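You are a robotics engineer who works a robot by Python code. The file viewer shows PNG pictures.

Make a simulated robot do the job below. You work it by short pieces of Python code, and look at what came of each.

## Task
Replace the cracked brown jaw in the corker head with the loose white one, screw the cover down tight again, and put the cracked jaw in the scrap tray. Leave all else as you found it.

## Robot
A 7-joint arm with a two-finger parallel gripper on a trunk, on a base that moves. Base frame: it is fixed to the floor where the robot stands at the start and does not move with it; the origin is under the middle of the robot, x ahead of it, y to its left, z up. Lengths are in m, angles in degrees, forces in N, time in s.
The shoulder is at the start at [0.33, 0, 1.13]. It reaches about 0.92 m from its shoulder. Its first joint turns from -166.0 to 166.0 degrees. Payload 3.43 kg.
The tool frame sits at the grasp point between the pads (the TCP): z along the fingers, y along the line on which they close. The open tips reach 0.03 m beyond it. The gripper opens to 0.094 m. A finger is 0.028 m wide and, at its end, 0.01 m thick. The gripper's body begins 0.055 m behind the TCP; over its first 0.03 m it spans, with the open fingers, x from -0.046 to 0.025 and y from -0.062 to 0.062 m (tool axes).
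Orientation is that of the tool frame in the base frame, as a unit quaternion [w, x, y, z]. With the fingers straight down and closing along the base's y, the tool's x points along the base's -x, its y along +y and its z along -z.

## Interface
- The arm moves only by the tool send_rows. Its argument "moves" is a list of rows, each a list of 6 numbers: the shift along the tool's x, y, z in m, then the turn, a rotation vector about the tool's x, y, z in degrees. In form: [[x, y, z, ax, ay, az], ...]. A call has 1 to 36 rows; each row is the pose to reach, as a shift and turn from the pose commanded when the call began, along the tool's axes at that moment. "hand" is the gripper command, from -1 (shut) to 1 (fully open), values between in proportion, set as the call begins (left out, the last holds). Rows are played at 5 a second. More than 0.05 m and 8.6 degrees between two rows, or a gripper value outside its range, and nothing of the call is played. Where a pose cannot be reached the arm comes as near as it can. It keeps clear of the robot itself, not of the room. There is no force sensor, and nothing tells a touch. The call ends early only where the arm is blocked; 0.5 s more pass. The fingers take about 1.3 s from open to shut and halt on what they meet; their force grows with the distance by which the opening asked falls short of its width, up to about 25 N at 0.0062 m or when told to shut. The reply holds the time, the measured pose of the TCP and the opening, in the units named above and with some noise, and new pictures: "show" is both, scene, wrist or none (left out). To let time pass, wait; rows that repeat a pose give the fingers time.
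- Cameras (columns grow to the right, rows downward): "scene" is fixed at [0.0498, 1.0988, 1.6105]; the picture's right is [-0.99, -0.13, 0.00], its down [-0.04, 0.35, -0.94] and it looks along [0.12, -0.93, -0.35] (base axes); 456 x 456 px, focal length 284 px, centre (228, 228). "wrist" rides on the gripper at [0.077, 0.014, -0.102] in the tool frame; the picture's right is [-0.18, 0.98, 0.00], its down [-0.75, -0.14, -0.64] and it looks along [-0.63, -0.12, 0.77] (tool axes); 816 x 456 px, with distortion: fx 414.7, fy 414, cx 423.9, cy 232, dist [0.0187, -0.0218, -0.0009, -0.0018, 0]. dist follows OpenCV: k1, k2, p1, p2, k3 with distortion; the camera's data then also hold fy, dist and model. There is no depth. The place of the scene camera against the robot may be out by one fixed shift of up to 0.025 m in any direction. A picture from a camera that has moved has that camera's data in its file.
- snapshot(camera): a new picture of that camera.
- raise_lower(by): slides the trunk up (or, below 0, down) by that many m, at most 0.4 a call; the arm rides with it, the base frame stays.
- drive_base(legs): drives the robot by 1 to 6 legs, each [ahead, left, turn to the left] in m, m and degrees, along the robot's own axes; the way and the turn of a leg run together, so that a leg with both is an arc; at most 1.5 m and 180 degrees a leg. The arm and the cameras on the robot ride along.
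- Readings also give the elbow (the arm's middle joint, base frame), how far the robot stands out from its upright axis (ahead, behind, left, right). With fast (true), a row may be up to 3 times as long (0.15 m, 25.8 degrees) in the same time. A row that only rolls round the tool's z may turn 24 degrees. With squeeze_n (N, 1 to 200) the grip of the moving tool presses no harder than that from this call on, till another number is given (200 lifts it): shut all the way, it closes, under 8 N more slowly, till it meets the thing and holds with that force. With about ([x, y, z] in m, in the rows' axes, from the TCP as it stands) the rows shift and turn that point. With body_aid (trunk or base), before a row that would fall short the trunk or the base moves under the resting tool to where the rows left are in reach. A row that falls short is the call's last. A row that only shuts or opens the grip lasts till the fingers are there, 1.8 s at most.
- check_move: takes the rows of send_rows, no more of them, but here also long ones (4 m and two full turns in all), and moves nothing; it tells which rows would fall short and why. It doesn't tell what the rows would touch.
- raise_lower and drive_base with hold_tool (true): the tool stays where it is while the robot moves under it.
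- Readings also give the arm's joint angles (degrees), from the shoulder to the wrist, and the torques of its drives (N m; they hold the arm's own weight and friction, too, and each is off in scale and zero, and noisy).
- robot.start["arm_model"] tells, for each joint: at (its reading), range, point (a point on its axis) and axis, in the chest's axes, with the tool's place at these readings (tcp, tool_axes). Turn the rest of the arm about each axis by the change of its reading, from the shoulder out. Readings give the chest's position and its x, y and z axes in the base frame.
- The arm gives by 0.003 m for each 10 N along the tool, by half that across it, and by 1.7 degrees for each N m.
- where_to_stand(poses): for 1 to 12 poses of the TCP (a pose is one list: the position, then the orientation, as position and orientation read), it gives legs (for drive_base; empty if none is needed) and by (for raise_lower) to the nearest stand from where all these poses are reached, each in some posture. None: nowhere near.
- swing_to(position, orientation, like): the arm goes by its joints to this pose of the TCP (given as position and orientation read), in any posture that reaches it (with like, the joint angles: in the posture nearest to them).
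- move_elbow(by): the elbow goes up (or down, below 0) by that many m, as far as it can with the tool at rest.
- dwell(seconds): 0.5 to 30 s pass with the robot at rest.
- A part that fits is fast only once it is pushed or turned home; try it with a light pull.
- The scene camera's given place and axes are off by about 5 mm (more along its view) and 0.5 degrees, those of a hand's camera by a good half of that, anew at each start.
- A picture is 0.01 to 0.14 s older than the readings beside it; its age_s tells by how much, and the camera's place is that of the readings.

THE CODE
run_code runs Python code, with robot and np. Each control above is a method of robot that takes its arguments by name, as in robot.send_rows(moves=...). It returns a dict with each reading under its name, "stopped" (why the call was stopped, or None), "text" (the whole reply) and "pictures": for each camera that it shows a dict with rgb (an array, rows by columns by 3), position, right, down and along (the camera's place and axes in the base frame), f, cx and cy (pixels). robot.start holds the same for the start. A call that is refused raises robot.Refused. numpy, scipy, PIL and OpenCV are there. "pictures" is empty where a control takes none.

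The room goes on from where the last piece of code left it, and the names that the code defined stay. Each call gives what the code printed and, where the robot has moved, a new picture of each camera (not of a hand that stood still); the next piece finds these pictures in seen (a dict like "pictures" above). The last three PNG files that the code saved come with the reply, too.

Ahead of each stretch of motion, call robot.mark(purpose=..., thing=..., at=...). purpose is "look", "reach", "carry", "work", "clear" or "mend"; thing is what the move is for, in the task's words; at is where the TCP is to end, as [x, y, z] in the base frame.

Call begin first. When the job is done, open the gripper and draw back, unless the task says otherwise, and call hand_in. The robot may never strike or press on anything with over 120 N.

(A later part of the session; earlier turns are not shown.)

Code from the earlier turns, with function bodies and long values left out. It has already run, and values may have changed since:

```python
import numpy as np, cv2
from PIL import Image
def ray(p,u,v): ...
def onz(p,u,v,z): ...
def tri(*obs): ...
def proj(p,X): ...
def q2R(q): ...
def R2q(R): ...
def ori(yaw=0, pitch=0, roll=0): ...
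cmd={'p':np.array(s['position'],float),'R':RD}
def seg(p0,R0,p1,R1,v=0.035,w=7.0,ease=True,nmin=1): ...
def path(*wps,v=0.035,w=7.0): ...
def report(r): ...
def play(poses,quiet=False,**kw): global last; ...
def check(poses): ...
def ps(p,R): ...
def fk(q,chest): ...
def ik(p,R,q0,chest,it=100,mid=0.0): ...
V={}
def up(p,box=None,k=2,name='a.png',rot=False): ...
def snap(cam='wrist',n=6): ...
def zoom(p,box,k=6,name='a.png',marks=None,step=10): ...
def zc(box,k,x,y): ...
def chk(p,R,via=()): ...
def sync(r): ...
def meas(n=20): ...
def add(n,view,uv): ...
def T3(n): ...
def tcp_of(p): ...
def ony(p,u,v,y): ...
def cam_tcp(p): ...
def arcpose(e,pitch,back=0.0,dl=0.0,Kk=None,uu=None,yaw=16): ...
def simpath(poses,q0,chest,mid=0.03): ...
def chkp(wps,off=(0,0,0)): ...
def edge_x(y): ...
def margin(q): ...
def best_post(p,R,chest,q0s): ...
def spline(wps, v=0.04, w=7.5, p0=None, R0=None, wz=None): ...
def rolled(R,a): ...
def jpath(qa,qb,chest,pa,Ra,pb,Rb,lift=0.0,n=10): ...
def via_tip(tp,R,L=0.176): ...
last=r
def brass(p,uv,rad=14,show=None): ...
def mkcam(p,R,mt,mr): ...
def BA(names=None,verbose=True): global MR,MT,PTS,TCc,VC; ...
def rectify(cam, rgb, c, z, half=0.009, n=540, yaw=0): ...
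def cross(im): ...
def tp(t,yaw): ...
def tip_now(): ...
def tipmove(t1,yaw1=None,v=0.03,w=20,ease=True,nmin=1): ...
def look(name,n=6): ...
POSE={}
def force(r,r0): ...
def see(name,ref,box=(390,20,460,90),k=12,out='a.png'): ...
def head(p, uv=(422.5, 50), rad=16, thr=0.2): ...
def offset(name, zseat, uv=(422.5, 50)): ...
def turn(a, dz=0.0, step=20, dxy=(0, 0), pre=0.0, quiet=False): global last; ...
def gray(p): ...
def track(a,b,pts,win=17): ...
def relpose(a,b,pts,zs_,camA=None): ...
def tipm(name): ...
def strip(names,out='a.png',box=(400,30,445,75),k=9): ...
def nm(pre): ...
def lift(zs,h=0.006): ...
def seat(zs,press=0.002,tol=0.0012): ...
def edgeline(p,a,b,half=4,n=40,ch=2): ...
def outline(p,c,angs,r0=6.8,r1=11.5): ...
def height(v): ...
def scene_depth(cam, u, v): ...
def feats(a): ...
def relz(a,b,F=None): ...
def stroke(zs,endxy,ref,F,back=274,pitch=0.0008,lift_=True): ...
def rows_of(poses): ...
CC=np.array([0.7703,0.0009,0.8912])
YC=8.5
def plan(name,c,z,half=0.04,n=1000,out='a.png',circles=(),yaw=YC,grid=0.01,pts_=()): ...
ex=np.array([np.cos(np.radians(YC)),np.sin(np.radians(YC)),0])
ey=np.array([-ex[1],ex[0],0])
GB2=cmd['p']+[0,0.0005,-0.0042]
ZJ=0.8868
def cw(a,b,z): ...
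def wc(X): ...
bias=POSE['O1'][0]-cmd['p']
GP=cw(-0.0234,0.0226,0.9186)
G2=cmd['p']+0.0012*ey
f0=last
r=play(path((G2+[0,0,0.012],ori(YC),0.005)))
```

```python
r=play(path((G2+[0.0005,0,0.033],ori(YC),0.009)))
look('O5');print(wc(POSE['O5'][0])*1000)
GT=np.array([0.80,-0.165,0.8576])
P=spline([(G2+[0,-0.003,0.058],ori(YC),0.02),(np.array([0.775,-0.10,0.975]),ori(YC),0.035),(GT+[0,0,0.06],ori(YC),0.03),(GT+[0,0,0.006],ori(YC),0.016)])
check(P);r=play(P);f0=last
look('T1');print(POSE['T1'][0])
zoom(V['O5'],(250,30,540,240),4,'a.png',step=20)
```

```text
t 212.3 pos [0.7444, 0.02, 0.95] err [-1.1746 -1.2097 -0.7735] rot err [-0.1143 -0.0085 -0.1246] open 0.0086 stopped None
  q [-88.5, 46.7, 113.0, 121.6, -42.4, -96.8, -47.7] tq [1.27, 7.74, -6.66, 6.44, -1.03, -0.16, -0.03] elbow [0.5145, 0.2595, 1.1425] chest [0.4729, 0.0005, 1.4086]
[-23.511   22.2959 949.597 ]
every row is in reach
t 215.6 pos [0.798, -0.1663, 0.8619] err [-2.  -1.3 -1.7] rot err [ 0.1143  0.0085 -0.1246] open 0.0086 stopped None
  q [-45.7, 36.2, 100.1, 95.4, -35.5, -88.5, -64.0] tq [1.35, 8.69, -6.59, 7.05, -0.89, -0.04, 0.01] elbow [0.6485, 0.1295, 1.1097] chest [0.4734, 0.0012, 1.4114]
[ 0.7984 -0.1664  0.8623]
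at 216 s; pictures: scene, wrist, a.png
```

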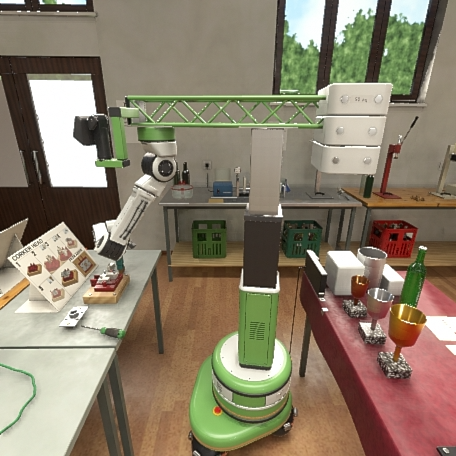

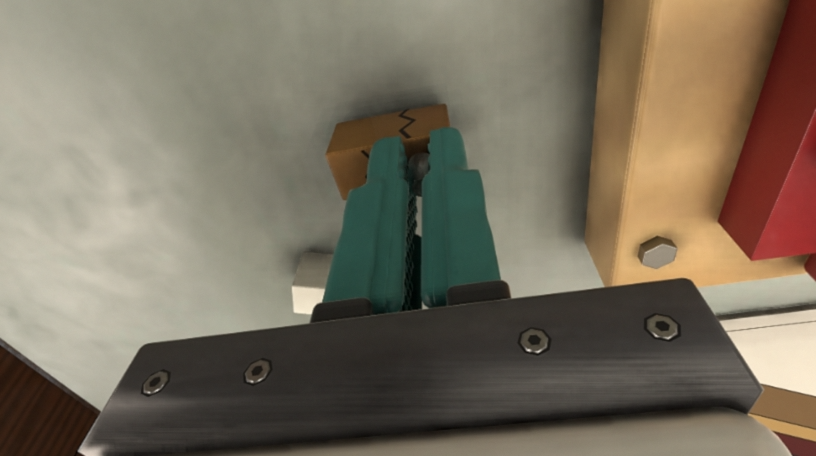

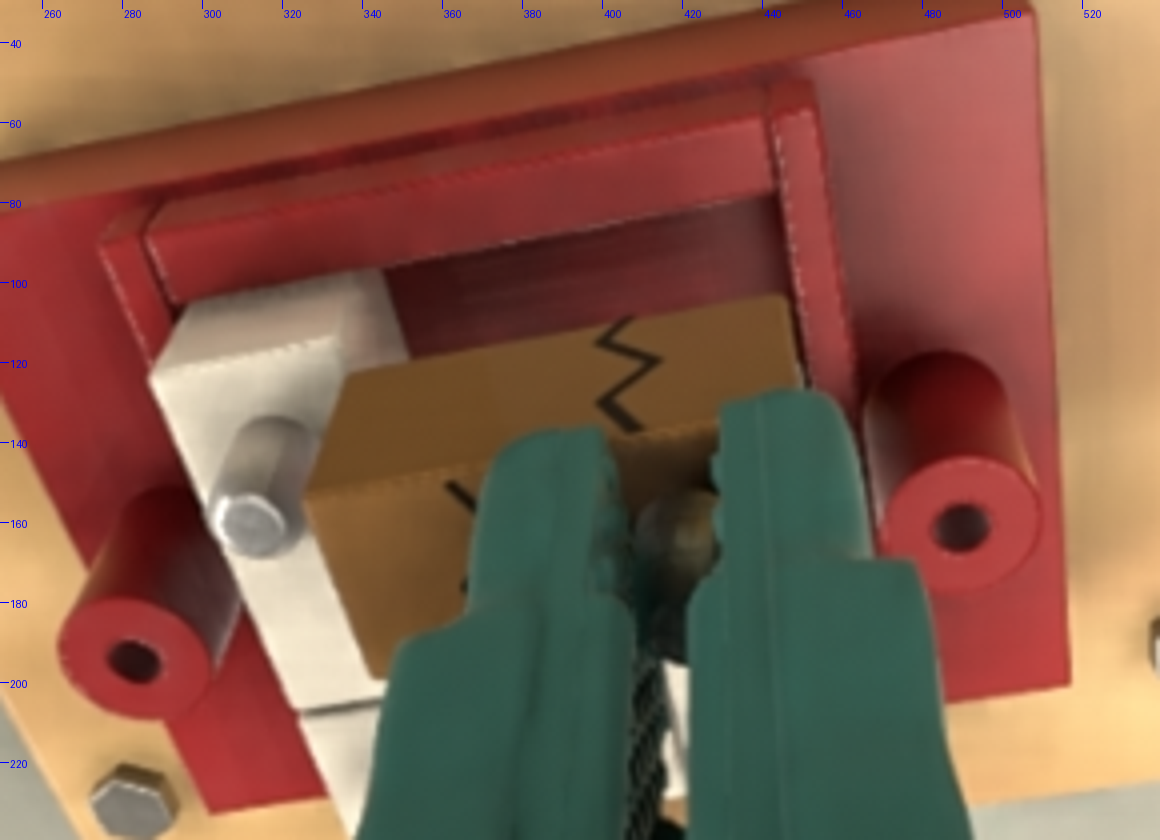

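```python
G3=cmd['p']+[0,0,-0.0062]
r=play(path((G3,ori(YC),0.004)));print(force(last,f0))
robot.mark(purpose='clear',thing='cracked brown jaw',at=[float(a) for a in G3+[0,0,0.03]])
r=play([(G3,ori(YC))],hand=-0.4);look('T2',3)
YW=-11.2;PW=PTS['jpin'].copy()
robot.mark(purpose='reach',thing='loose white jaw',at=[float(PW[0]),float(PW[1]),0.8578])
P=spline([(G3+[0,0,0.026],ori(YC),0.015),(np.array([0.845,-0.185,0.895]),ori(-2),0.03),(np.array([PW[0]+0.0015,PW[1]+0.001,0.882]),ori(YW),0.02)])
r=play(P);look('W1');print(POSE['W1'][0])
plan('W1',PW,0.8402,half=0.04,n=800,yaw=YW,pts_=[POSE['W1'][0],PW]);plan('W1',PW,0.8258,half=0.04,n=800,yaw=YW,pts_=[POSE['W1'][0],PW],out='b.png');
```

```text
t 216.3 pos [0.7989, -0.1665, 0.8585] err [-1.1 -1.5  1.1] rot err [ 0.      0.     -0.1246] open 0.0086 stopped None
  q [-45.7, 35.9, 100.2, 94.6, -35.3, -87.8, -63.6] tq [1.44, 8.53, -5.85, 6.64, -0.82, 0.01, 0.02] elbow [0.6458, 0.1291, 1.1033] chest [0.4734, 0.0012, 1.4114]
(1.849835120604981, array([ 0.09, -0.16,  0.74, -0.41,  0.07,  0.05,  0.01]))
t 217.3 pos [0.799, -0.1665, 0.8582] err [-1.  -1.5  0.8] rot err [ 0.      0.     -0.1246] open 0.0286 stopped None
  q [-45.6, 35.9, 100.2, 94.5, -35.3, -87.8, -63.6] tq [1.57, 9.18, -6.32, 6.89, -0.86, -0.06, -0.01] elbow [0.6458, 0.1291, 1.1033] chest [0.4734, 0.0013, 1.4114]
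t 219.3 pos [0.8852, -0.2021, 0.8827] err [-0.821  -0.4931  0.7   ] rot err [-0.1029  0.1252 -0.0501] open 0.0286 stopped None
  q [-25.9, 44.7, 87.0, 78.7, -45.0, -84.1, -42.6] tq [1.03, 14.05, -7.3, 6.15, -0.81, -0.01, -0.11] elbow [0.7239, 0.0811, 1.1503] chest [0.4723, 0.0004, 1.4095]
[ 0.8854 -0.2029  0.8825]
at 219 s; pictures: scene, wrist, a.png, b.png
```

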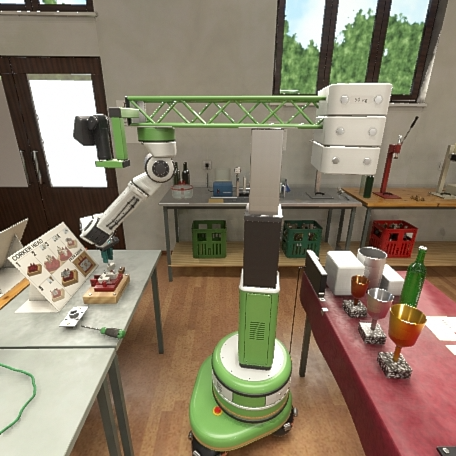

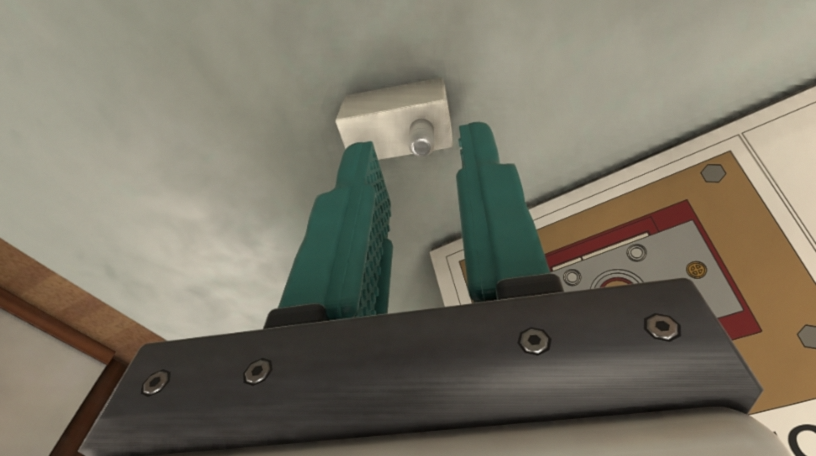

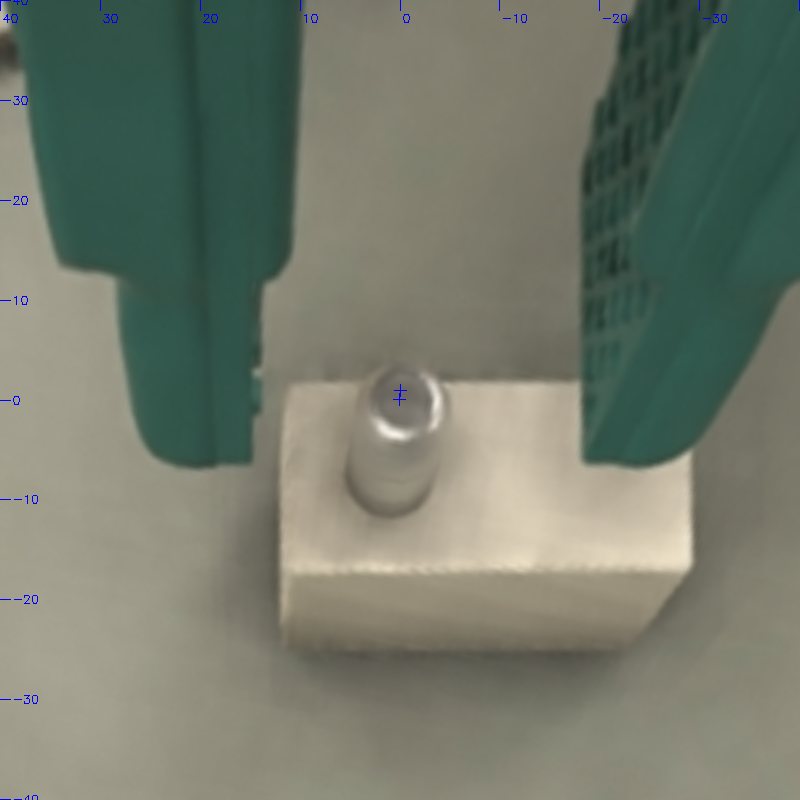

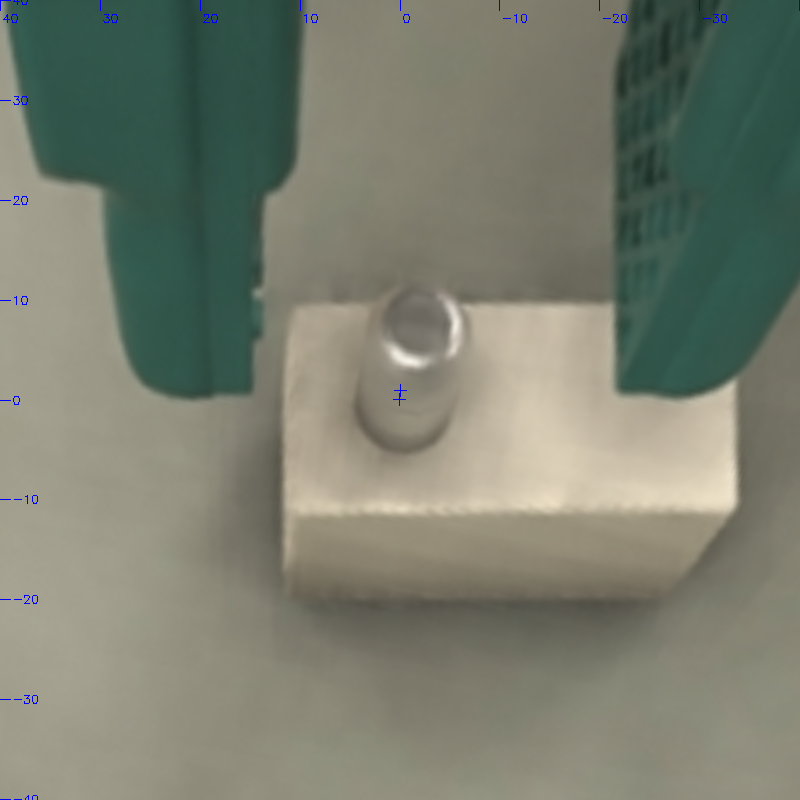

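```python
exw=np.array([np.cos(np.radians(YW)),np.sin(np.radians(YW)),0]);eyw=np.array([-exw[1],exw[0],0])
bias=POSE['W1'][0]-cmd['p']
GW=PW-0.0004*exw-0.0003*eyw;GW[2]=0.8577
r=play(path((GW-bias,ori(YW),0.01)))
look('W2');print(POSE['W2'][0],GW)
def toolplan(name,zt,half=0.04,n=800,c=(0,-0.01),out=None):
    # plan view in the tool's frame at depth zt (up = -x, left = +y)
    a=np.linspace(half,-half,n);X,Yy=np.meshgrid(a,a,indexing='ij');Pw=np.stack([c[0]-X,c[1]+Yy,np.full_like(X,zt)],-1).reshape(-1,3)
    uv=proj(TCc,Pw).reshape(n,n,2).astype(np.float32);im=cv2.remap(V[name]['rgb'],uv[...,0],uv[...,1],cv2.INTER_CUBIC).copy();k=(n-1)/(2*half)
    for g_ in np.arange(-0.06,0.061,0.01):
        qx=int(round((half-(g_-c[1]))*k));qy=int(round((half+(g_-c[0]))*k))
        cv2.line(im,(qx,0),(qx,10),(0,0,255));cv2.putText(im,'%d'%round(g_*1000),(qx+2,22),0,0.4,(0,0,255));cv2.line(im,(0,qy),(10,qy),(0,0,255));cv2.putText(im,'%d'%round(g_*1000),(12,qy+4),0,0.4,(0,0,255))
    cv2.drawMarker(im,(int(round((half+c[1])*k)),int(round((half-c[0])*k))),(0,255,255),cv2.MARKER_CROSS,14,1)
    if out: Image.fromarray(im).save(out)
    return im
Image.fromarray(np.hstack([toolplan('W2',0.0175),toolplan('O2',0.0170)])).save('a.png')
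```

```text
t 220.4 pos [0.8824, -0.2031, 0.8566] err [-2.2871 -1.5842 -0.5768] rot err [ 0.      0.     -0.0501] open 0.0286 stopped None
  q [-25.2, 43.0, 87.1, 75.4, -43.6, -81.3, -41.3] tq [1.41, 14.27, -7.31, 6.27, -0.75, -0.02, -0.01] elbow [0.7188, 0.0749, 1.141] chest [0.4723, 0.0003, 1.4095]
[ 0.8827 -0.2029  0.8569] [ 0.8841 -0.2028  0.8577]
at 220 s; pictures: scene, wrist, a.png
```

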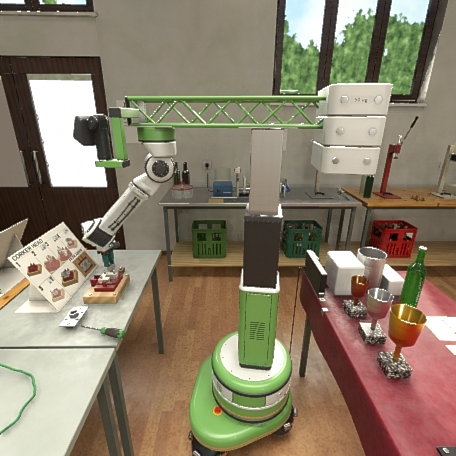

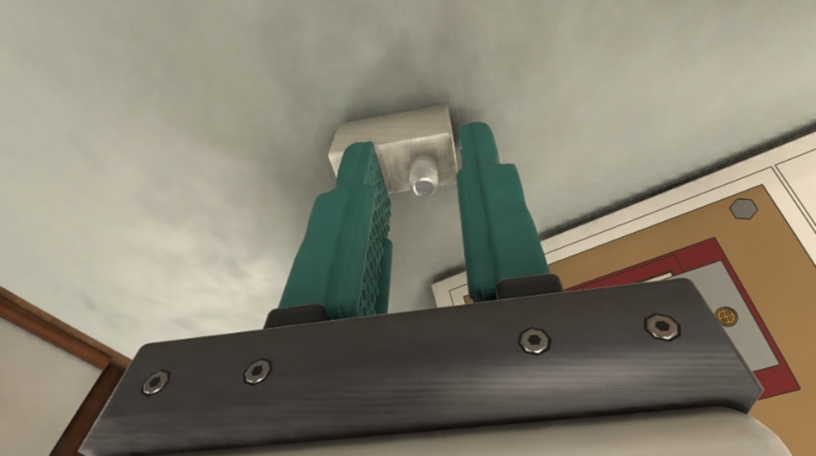

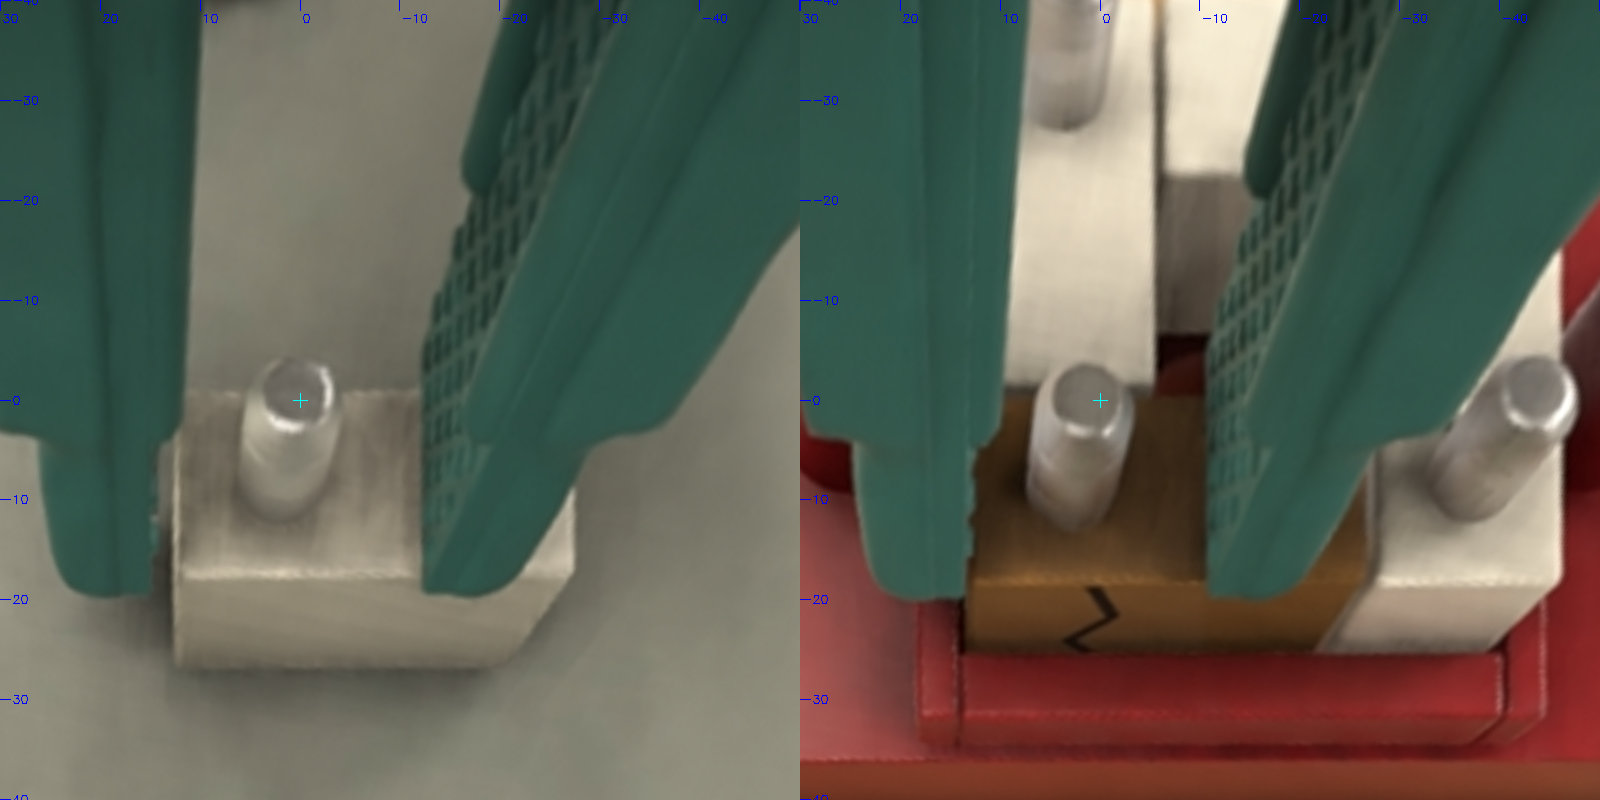

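```python
GW2=cmd['p'].copy()
r=play([(GW2,ori(YW))],hand=-1);look('W3',3)
robot.mark(purpose='carry',thing='loose white jaw',at=[float(a) for a in cw(-0.0234,0.0224,0.9186)])
H=cw(-0.0236,0.0224,0.951)+[0.0012,0.001,0.0005]
P=spline([(GW2+[0,0,0.04],ori(YW),0.02),(np.array([0.84,-0.15,0.955]),ori(-4),0.035),(np.array([0.765,-0.02,0.985]),ori(6),0.035),(H+[0,-0.002,0.025],ori(YC),0.02),(H,ori(YC),0.01)])
check(P);r=play(P)
look('I1');print(wc(POSE['I1'][0])*1000,wc(POSE['O5'][0])*1000)
zoom(V['I1'],(250,30,540,240),4,'a.png',step=20)
Image.fromarray(np.hstack([toolplan('I1',0.0315),toolplan('O5',0.0318)])).save('b.png')
```

```text
t 221.4 pos [0.8826, -0.2032, 0.8563] err [-2.0871 -1.6842 -0.8768] rot err [ 0.      0.     -0.0501] open 0.0087 stopped None
  q [-25.2, 43.0, 87.1, 75.3, -43.6, -81.2, -41.3] tq [1.53, 14.39, -7.03, 5.84, -0.82, -0.09, -0.04] elbow [0.7188, 0.0749, 1.141] chest [0.4723, 0.0003, 1.4095]
every row is in reach
t 225.0 pos [0.7444, 0.0203, 0.9504] err [-0.4483 -0.2657 -1.1   ] rot err [-0.2201 -0.1313 -0.2389] open 0.0087 stopped None
  q [-84.1, 52.2, 114.6, 121.0, -46.1, -91.7, -52.8] tq [1.53, 9.36, -7.14, 5.63, -0.87, -0.05, 0.0] elbow [0.5335, 0.2784, 1.1694] chest [0.4721, 0.001, 1.4104]
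[-23.196   23.1413 950.3116] [-23.511   22.2959 949.597 ]
at 225 s; pictures: scene, wrist, a.png, b.png
```

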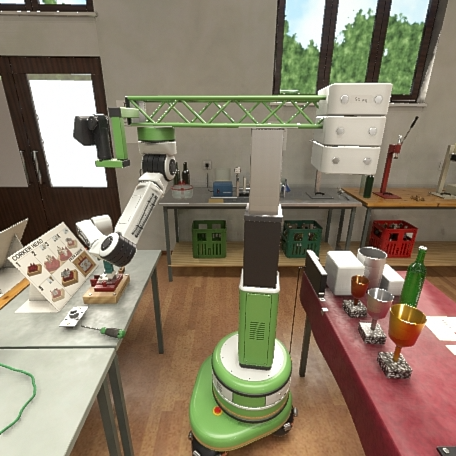

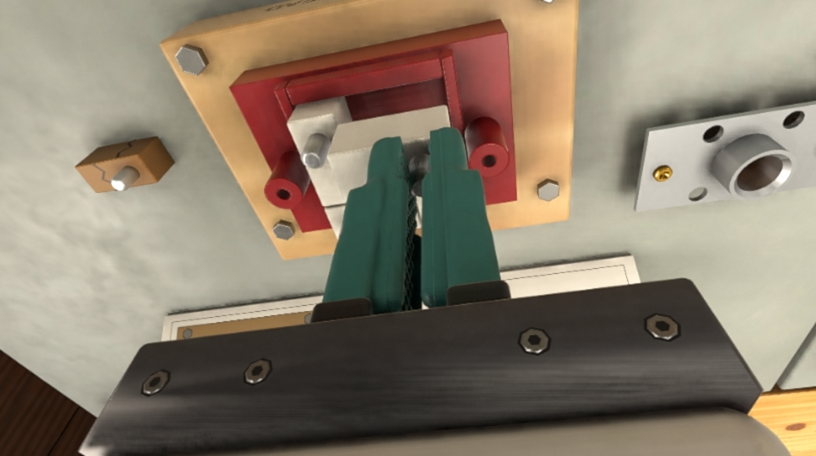

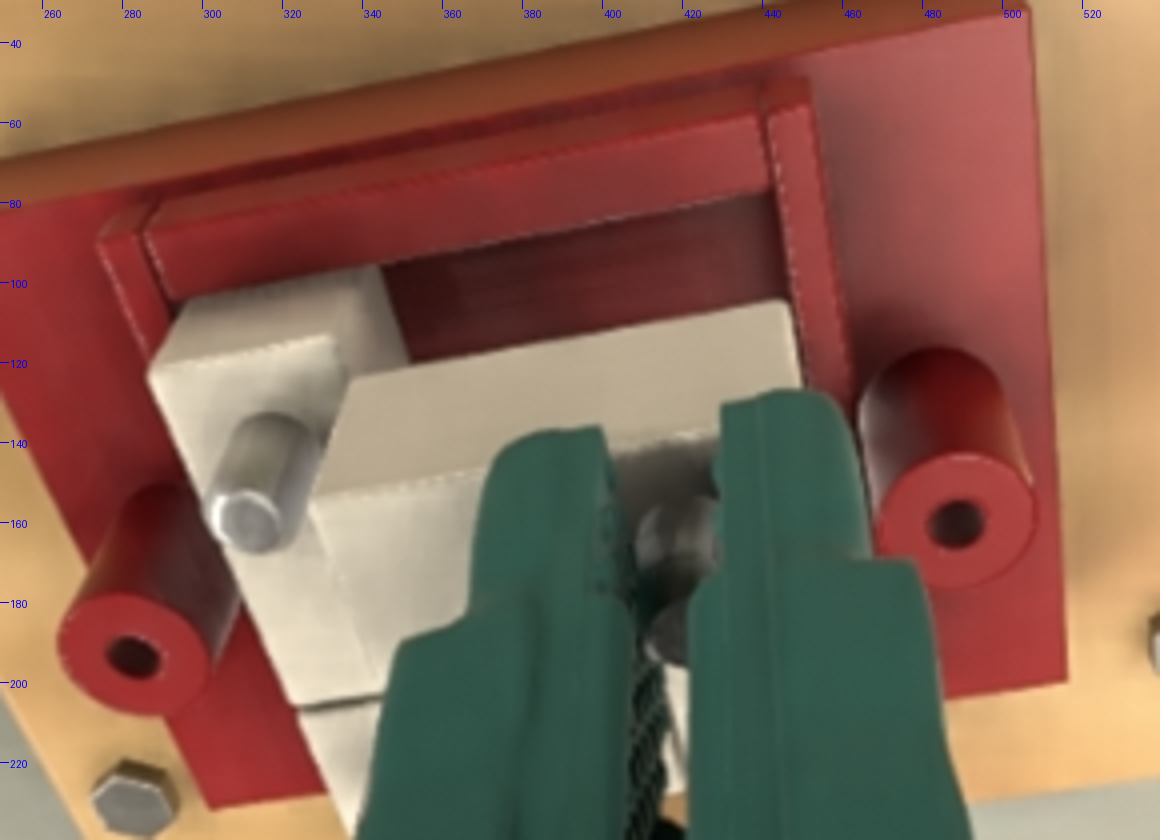

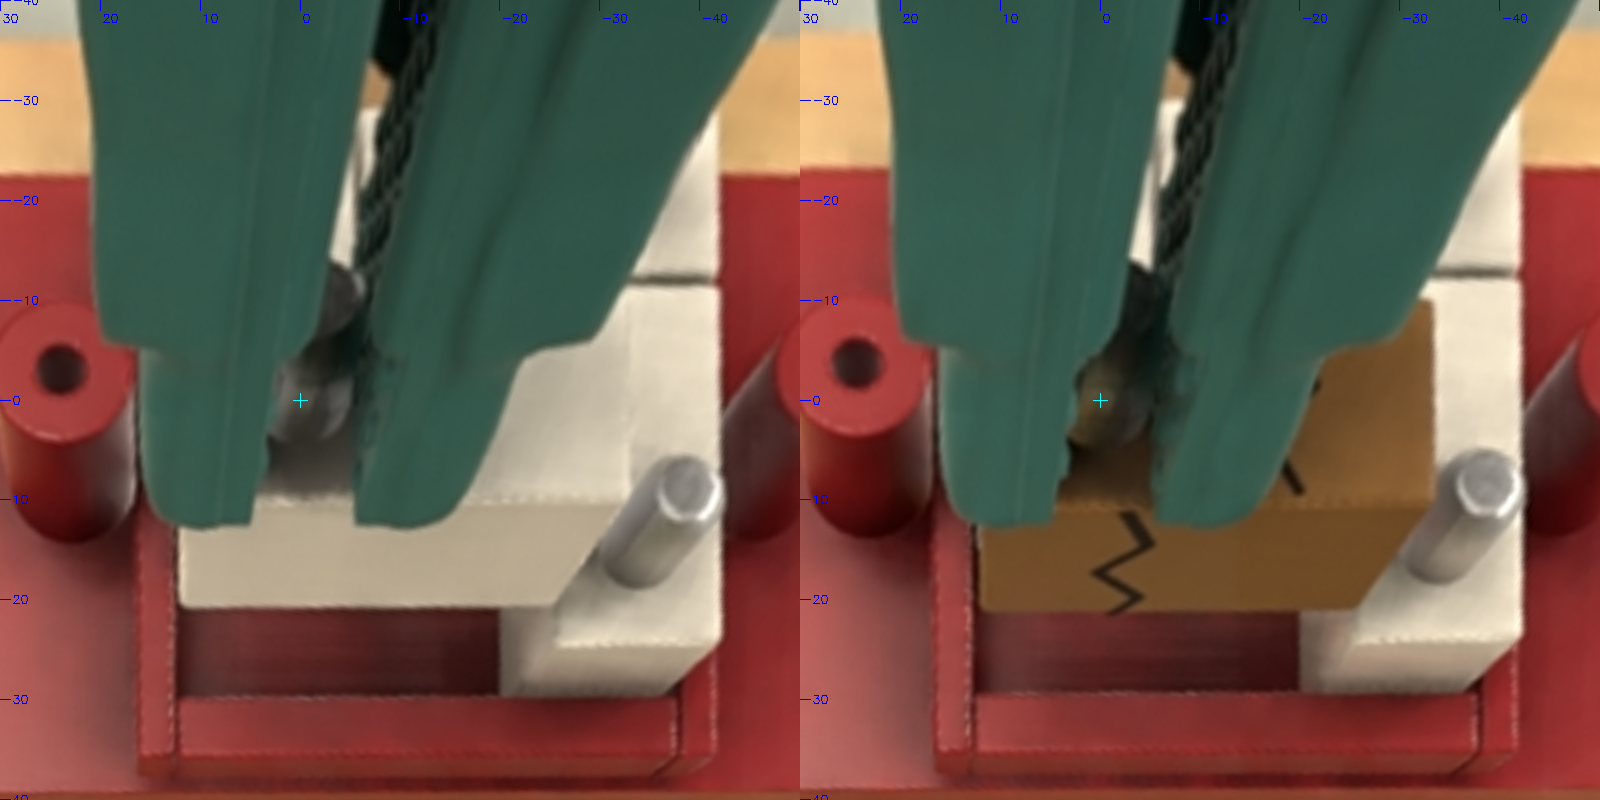

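```python
f0=last
I2=cmd['p']-0.0007*ex-0.0004*ey+[0,0,-0.013]
r=play([(cmd['p']-0.0007*ex-0.0004*ey+[0,0,-0.002],ori(YC))]+seg(cmd['p']-0.0007*ex-0.0004*ey+[0,0,-0.002],ori(YC),I2,ori(YC),0.004));print(force(last,f0))
look('I2');print(wc(POSE['I2'][0])*1000)
zoom(V['I2'],(250,30,540,240),4,'a.png',step=20)
plan('I2',CC,ZJ,half=0.05,n=1000,out='b.png');
```

```text
t 226.2 pos [0.7444, 0.0178, 0.9388] err [ 0.1849 -2.2666  0.3   ] rot err [-0.2201 -0.1313 -0.2389] open 0.0087 stopped None
  q [-84.2, 51.6, 115.9, 119.5, -44.9, -90.3, -52.4] tq [1.45, 9.37, -6.84, 6.09, -0.82, 0.01, -0.02] elbow [0.5347, 0.2757, 1.1667] chest [0.4722, 0.001, 1.4104]
(-0.39262978807447163, array([-0.08,  0.01,  0.3 ,  0.46,  0.05,  0.06, -0.02]))
[-23.5435  21.1749 938.9841]
at 226 s; pictures: scene, wrist, a.png, b.png
```

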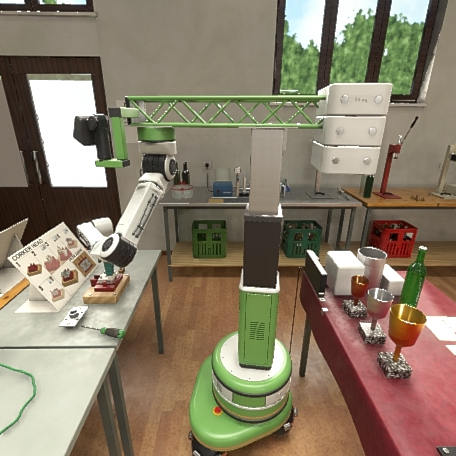

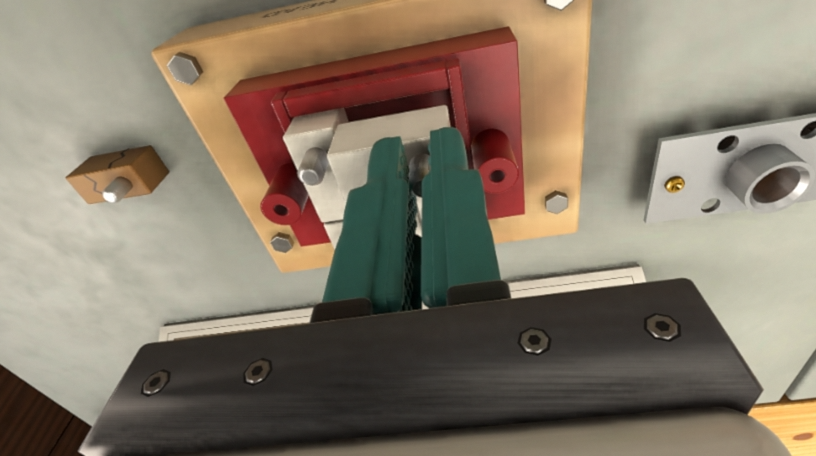

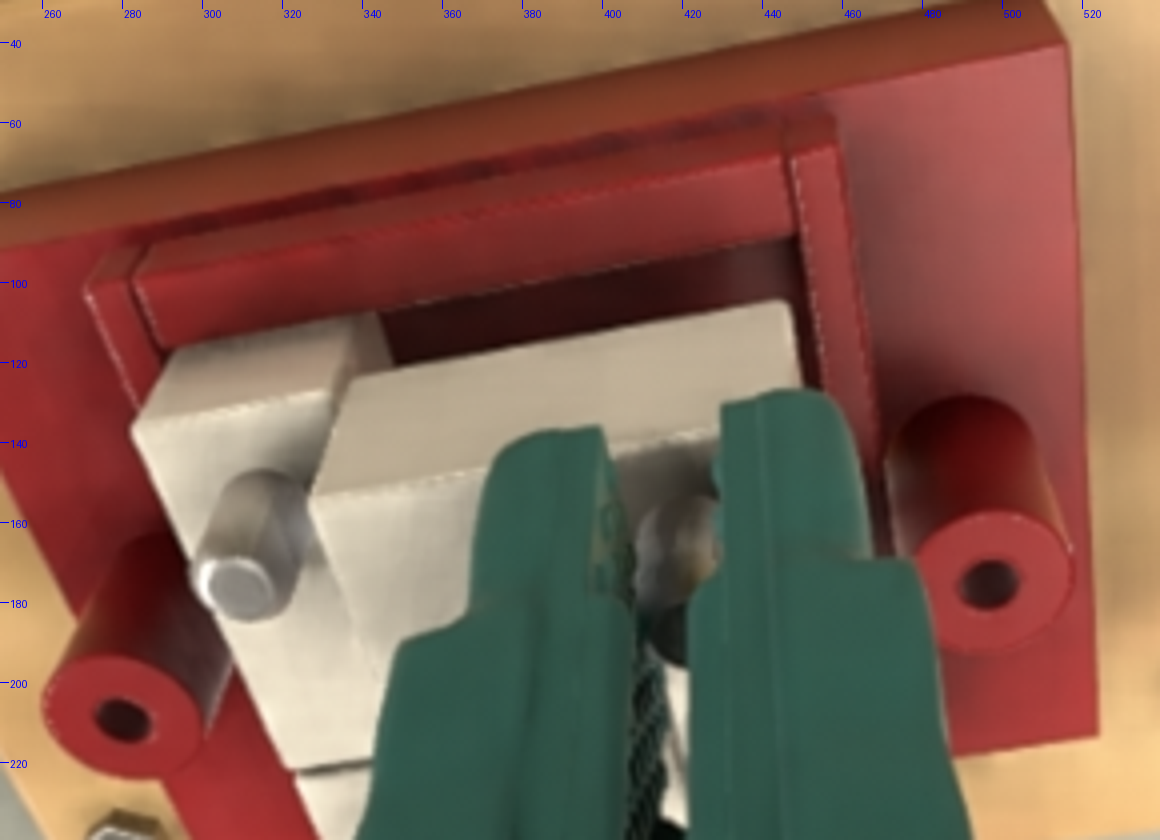

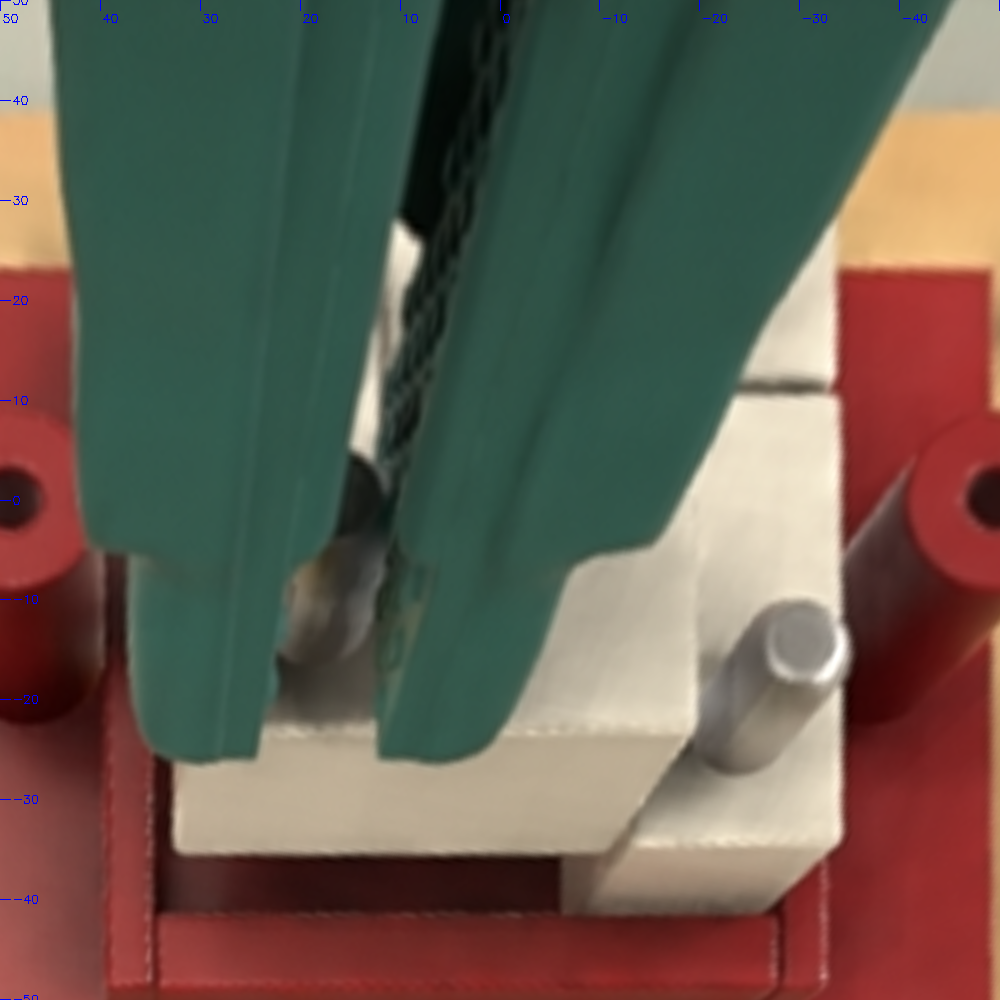

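```python
I3=cmd['p']+0.0007*ey+[0,0,-0.0205]
r=play(path((cmd['p']+0.0007*ey+[0,0,-0.007],ori(YC),0.005),(I3,ori(YC),0.004)));print(force(last,f0))
look('I3');print(wc(POSE['I3'][0])*1000,wc(POSE['O3'][0])*1000)
zoom(V['I3'],(250,50,540,260),4,'a.png',step=20)
Image.fromarray(np.hstack([toolplan('I3',0.0315),toolplan('O3',0.0318)])).save('b.png')
```

```text
t 227.8 pos [0.7433, 0.0194, 0.9192] err [-0.8116 -1.3589  1.2   ] rot err [-0.0973 -0.2371 -0.1246] open 0.0087 stopped None
  q [-84.7, 50.8, 117.9, 117.3, -43.3, -87.8, -51.7] tq [1.52, 8.77, -4.11, 4.89, -0.8, -0.25, -0.11] elbow [0.5302, 0.2721, 1.1639] chest [0.472, 0.001, 1.4105]
(5.380821242981051, array([-0.01, -0.59,  3.03, -0.74,  0.07, -0.2 , -0.11]))
[-24.0791  22.2631 919.394 ] [-23.368   22.3457 918.6161]
at 228 s; pictures: scene, wrist, a.png, b.png
```

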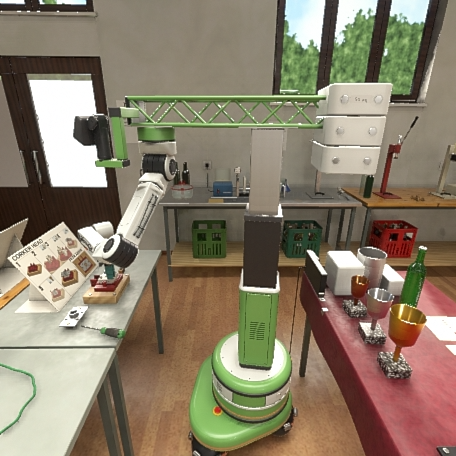

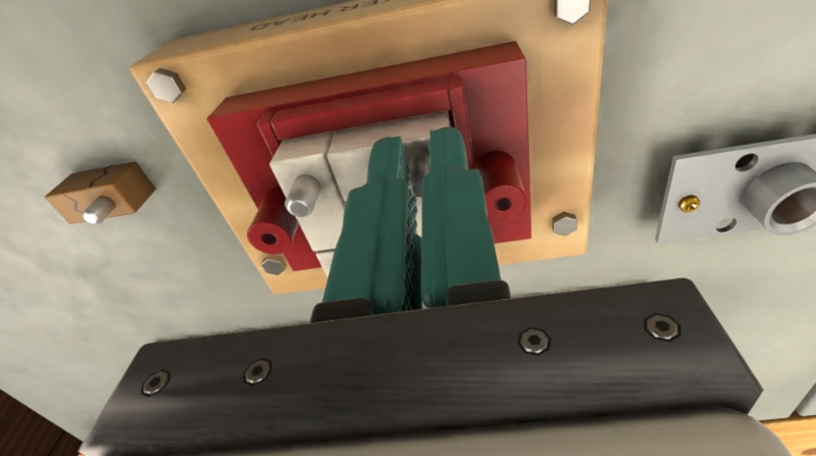

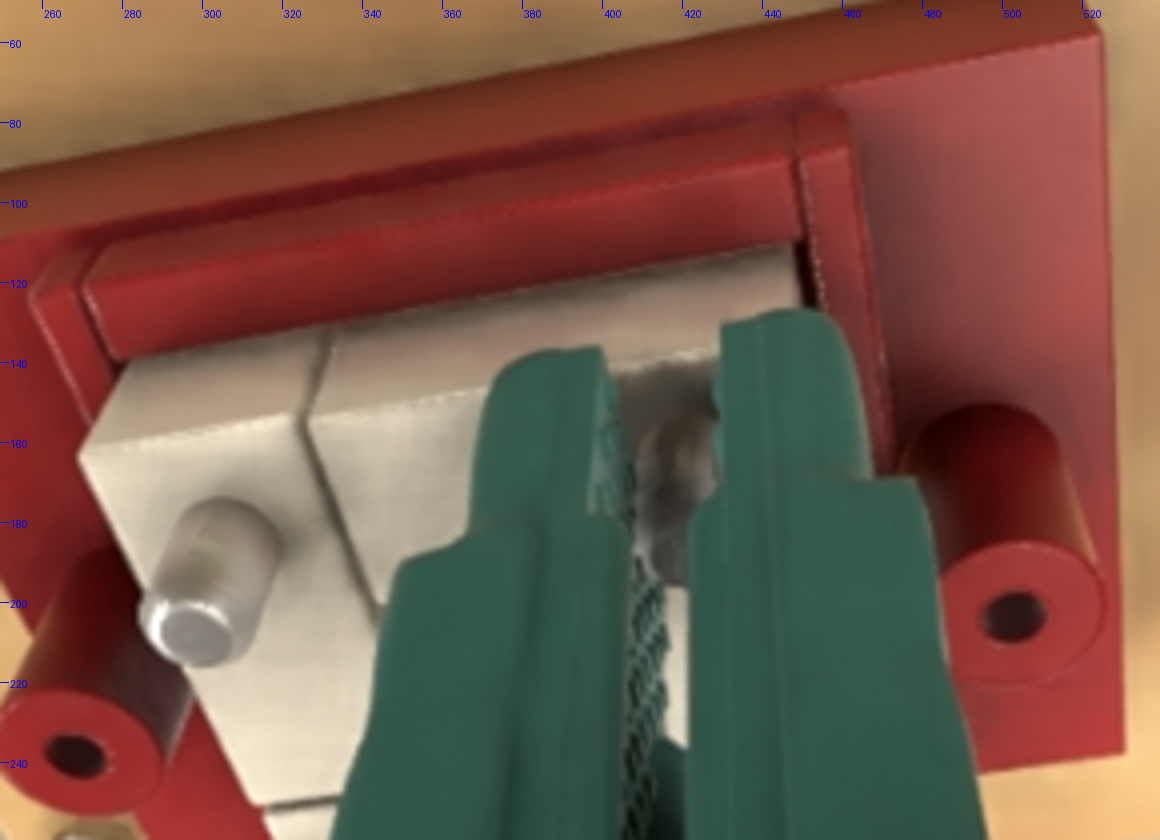

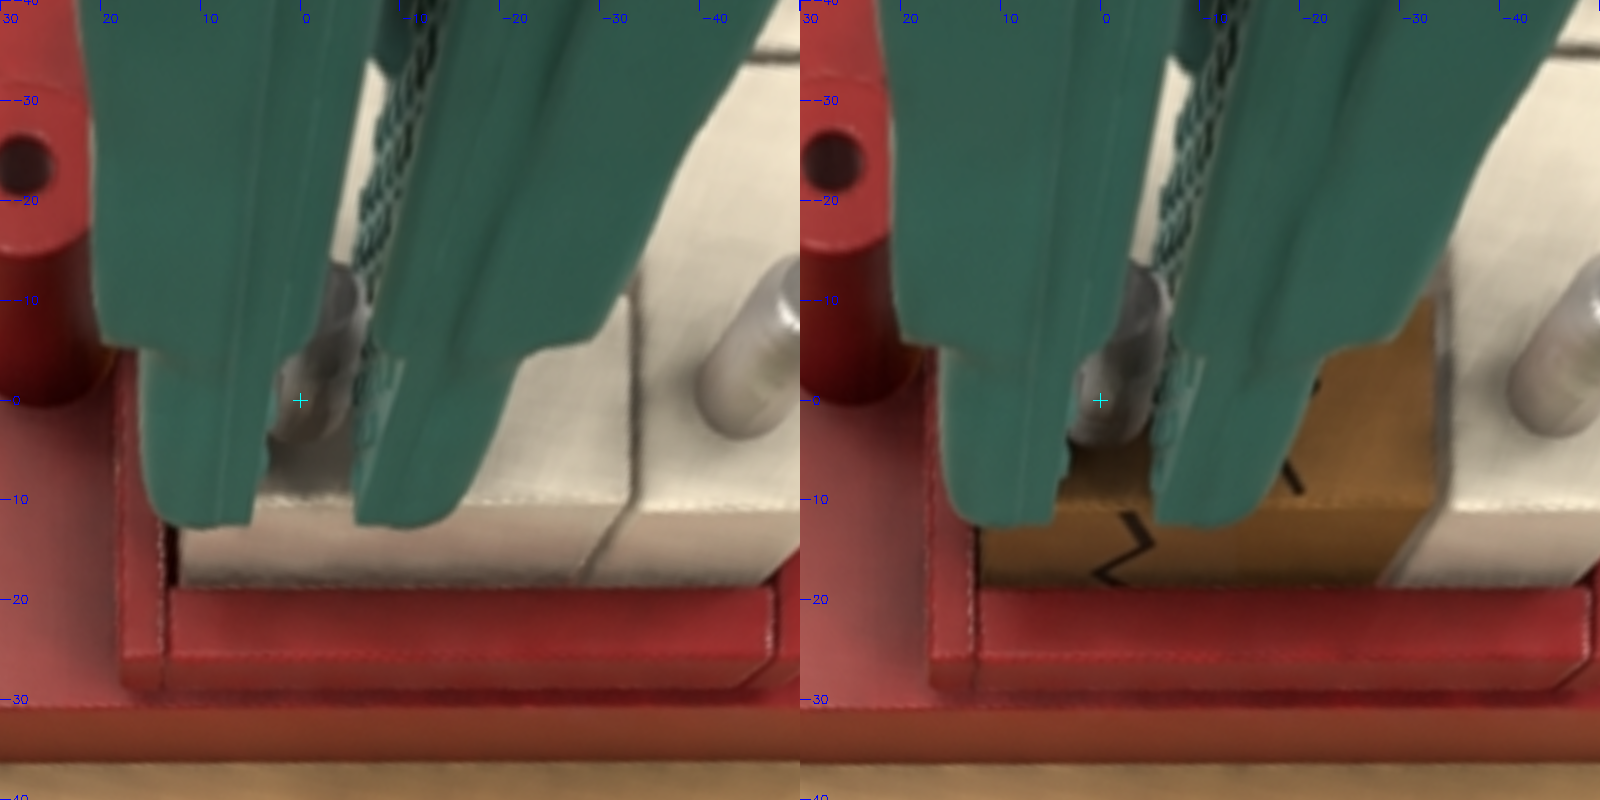

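```python
robot.mark(purpose='clear',thing='white jaw',at=[float(a) for a in cw(-0.01,0.04,0.965)])
I4=cmd['p']+0.0004*ey+[0,0,0.0008]
r=play([(I4,ori(YC))]*3,hand=-0.45)
r=play(spline([(I4+[0,0,0.018],ori(YC),0.01),(cw(-0.012,0.028,0.968),ori(YC),0.025)]),hand=-0.3)
robot.mark(purpose='reach',thing='cover',at=[float(a) for a in GB2])
r=play([(cw(-0.006,0.036,0.972),ori(YC))],hand=0.02)
look('O6')
plan('O6',CC,ZJ,half=0.06,n=1200,circles=[(cw(a,b,0),0.0047) for a in (-0.0225,0.0225) for b in (-0.0225,0.0225)]);
```

```text
t 229.0 pos [0.744, 0.0204, 0.9178] err [-0.0525 -0.7545 -1.    ] rot err [-0.3259 -0.254   0.3326] open 0.0257 stopped None
  q [-85.1, 50.8, 118.0, 117.3, -43.2, -87.7, -51.9] tq [1.55, 8.95, -6.62, 6.74, -0.83, -0.09, -0.05] elbow [0.5293, 0.2715, 1.1613] chest [0.4721, 0.001, 1.4104]
t 230.6 pos [0.7536, 0.024, 0.968] err [-0.6931 -2.8187  0.    ] rot err [-0.3344 -0.1398  0.2183] open 0.0327 stopped None
  q [-82.6, 53.6, 111.6, 121.6, -48.6, -93.0, -53.6] tq [1.57, 10.07, -6.88, 5.66, -0.77, -0.11, 0.03] elbow [0.5446, 0.2844, 1.1782] chest [0.4735, 0.0003, 1.4093]
t 231.6 pos [0.7593, 0.0341, 0.9708] err [ 0.2552 -1.5177 -1.2   ] rot err [-0.3344 -0.1398  0.2183] open 0.0474 stopped None
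  q [-83.0, 54.4, 110.6, 121.0, -49.7, -92.7, -52.2] tq [1.64, 10.03, -7.45, 5.21, -0.79, 0.01, -0.07] elbow [0.5444, 0.2875, 1.1813] chest [0.4735, 0.0003, 1.4093]
at 232 s; pictures: scene, wrist, a.png
```

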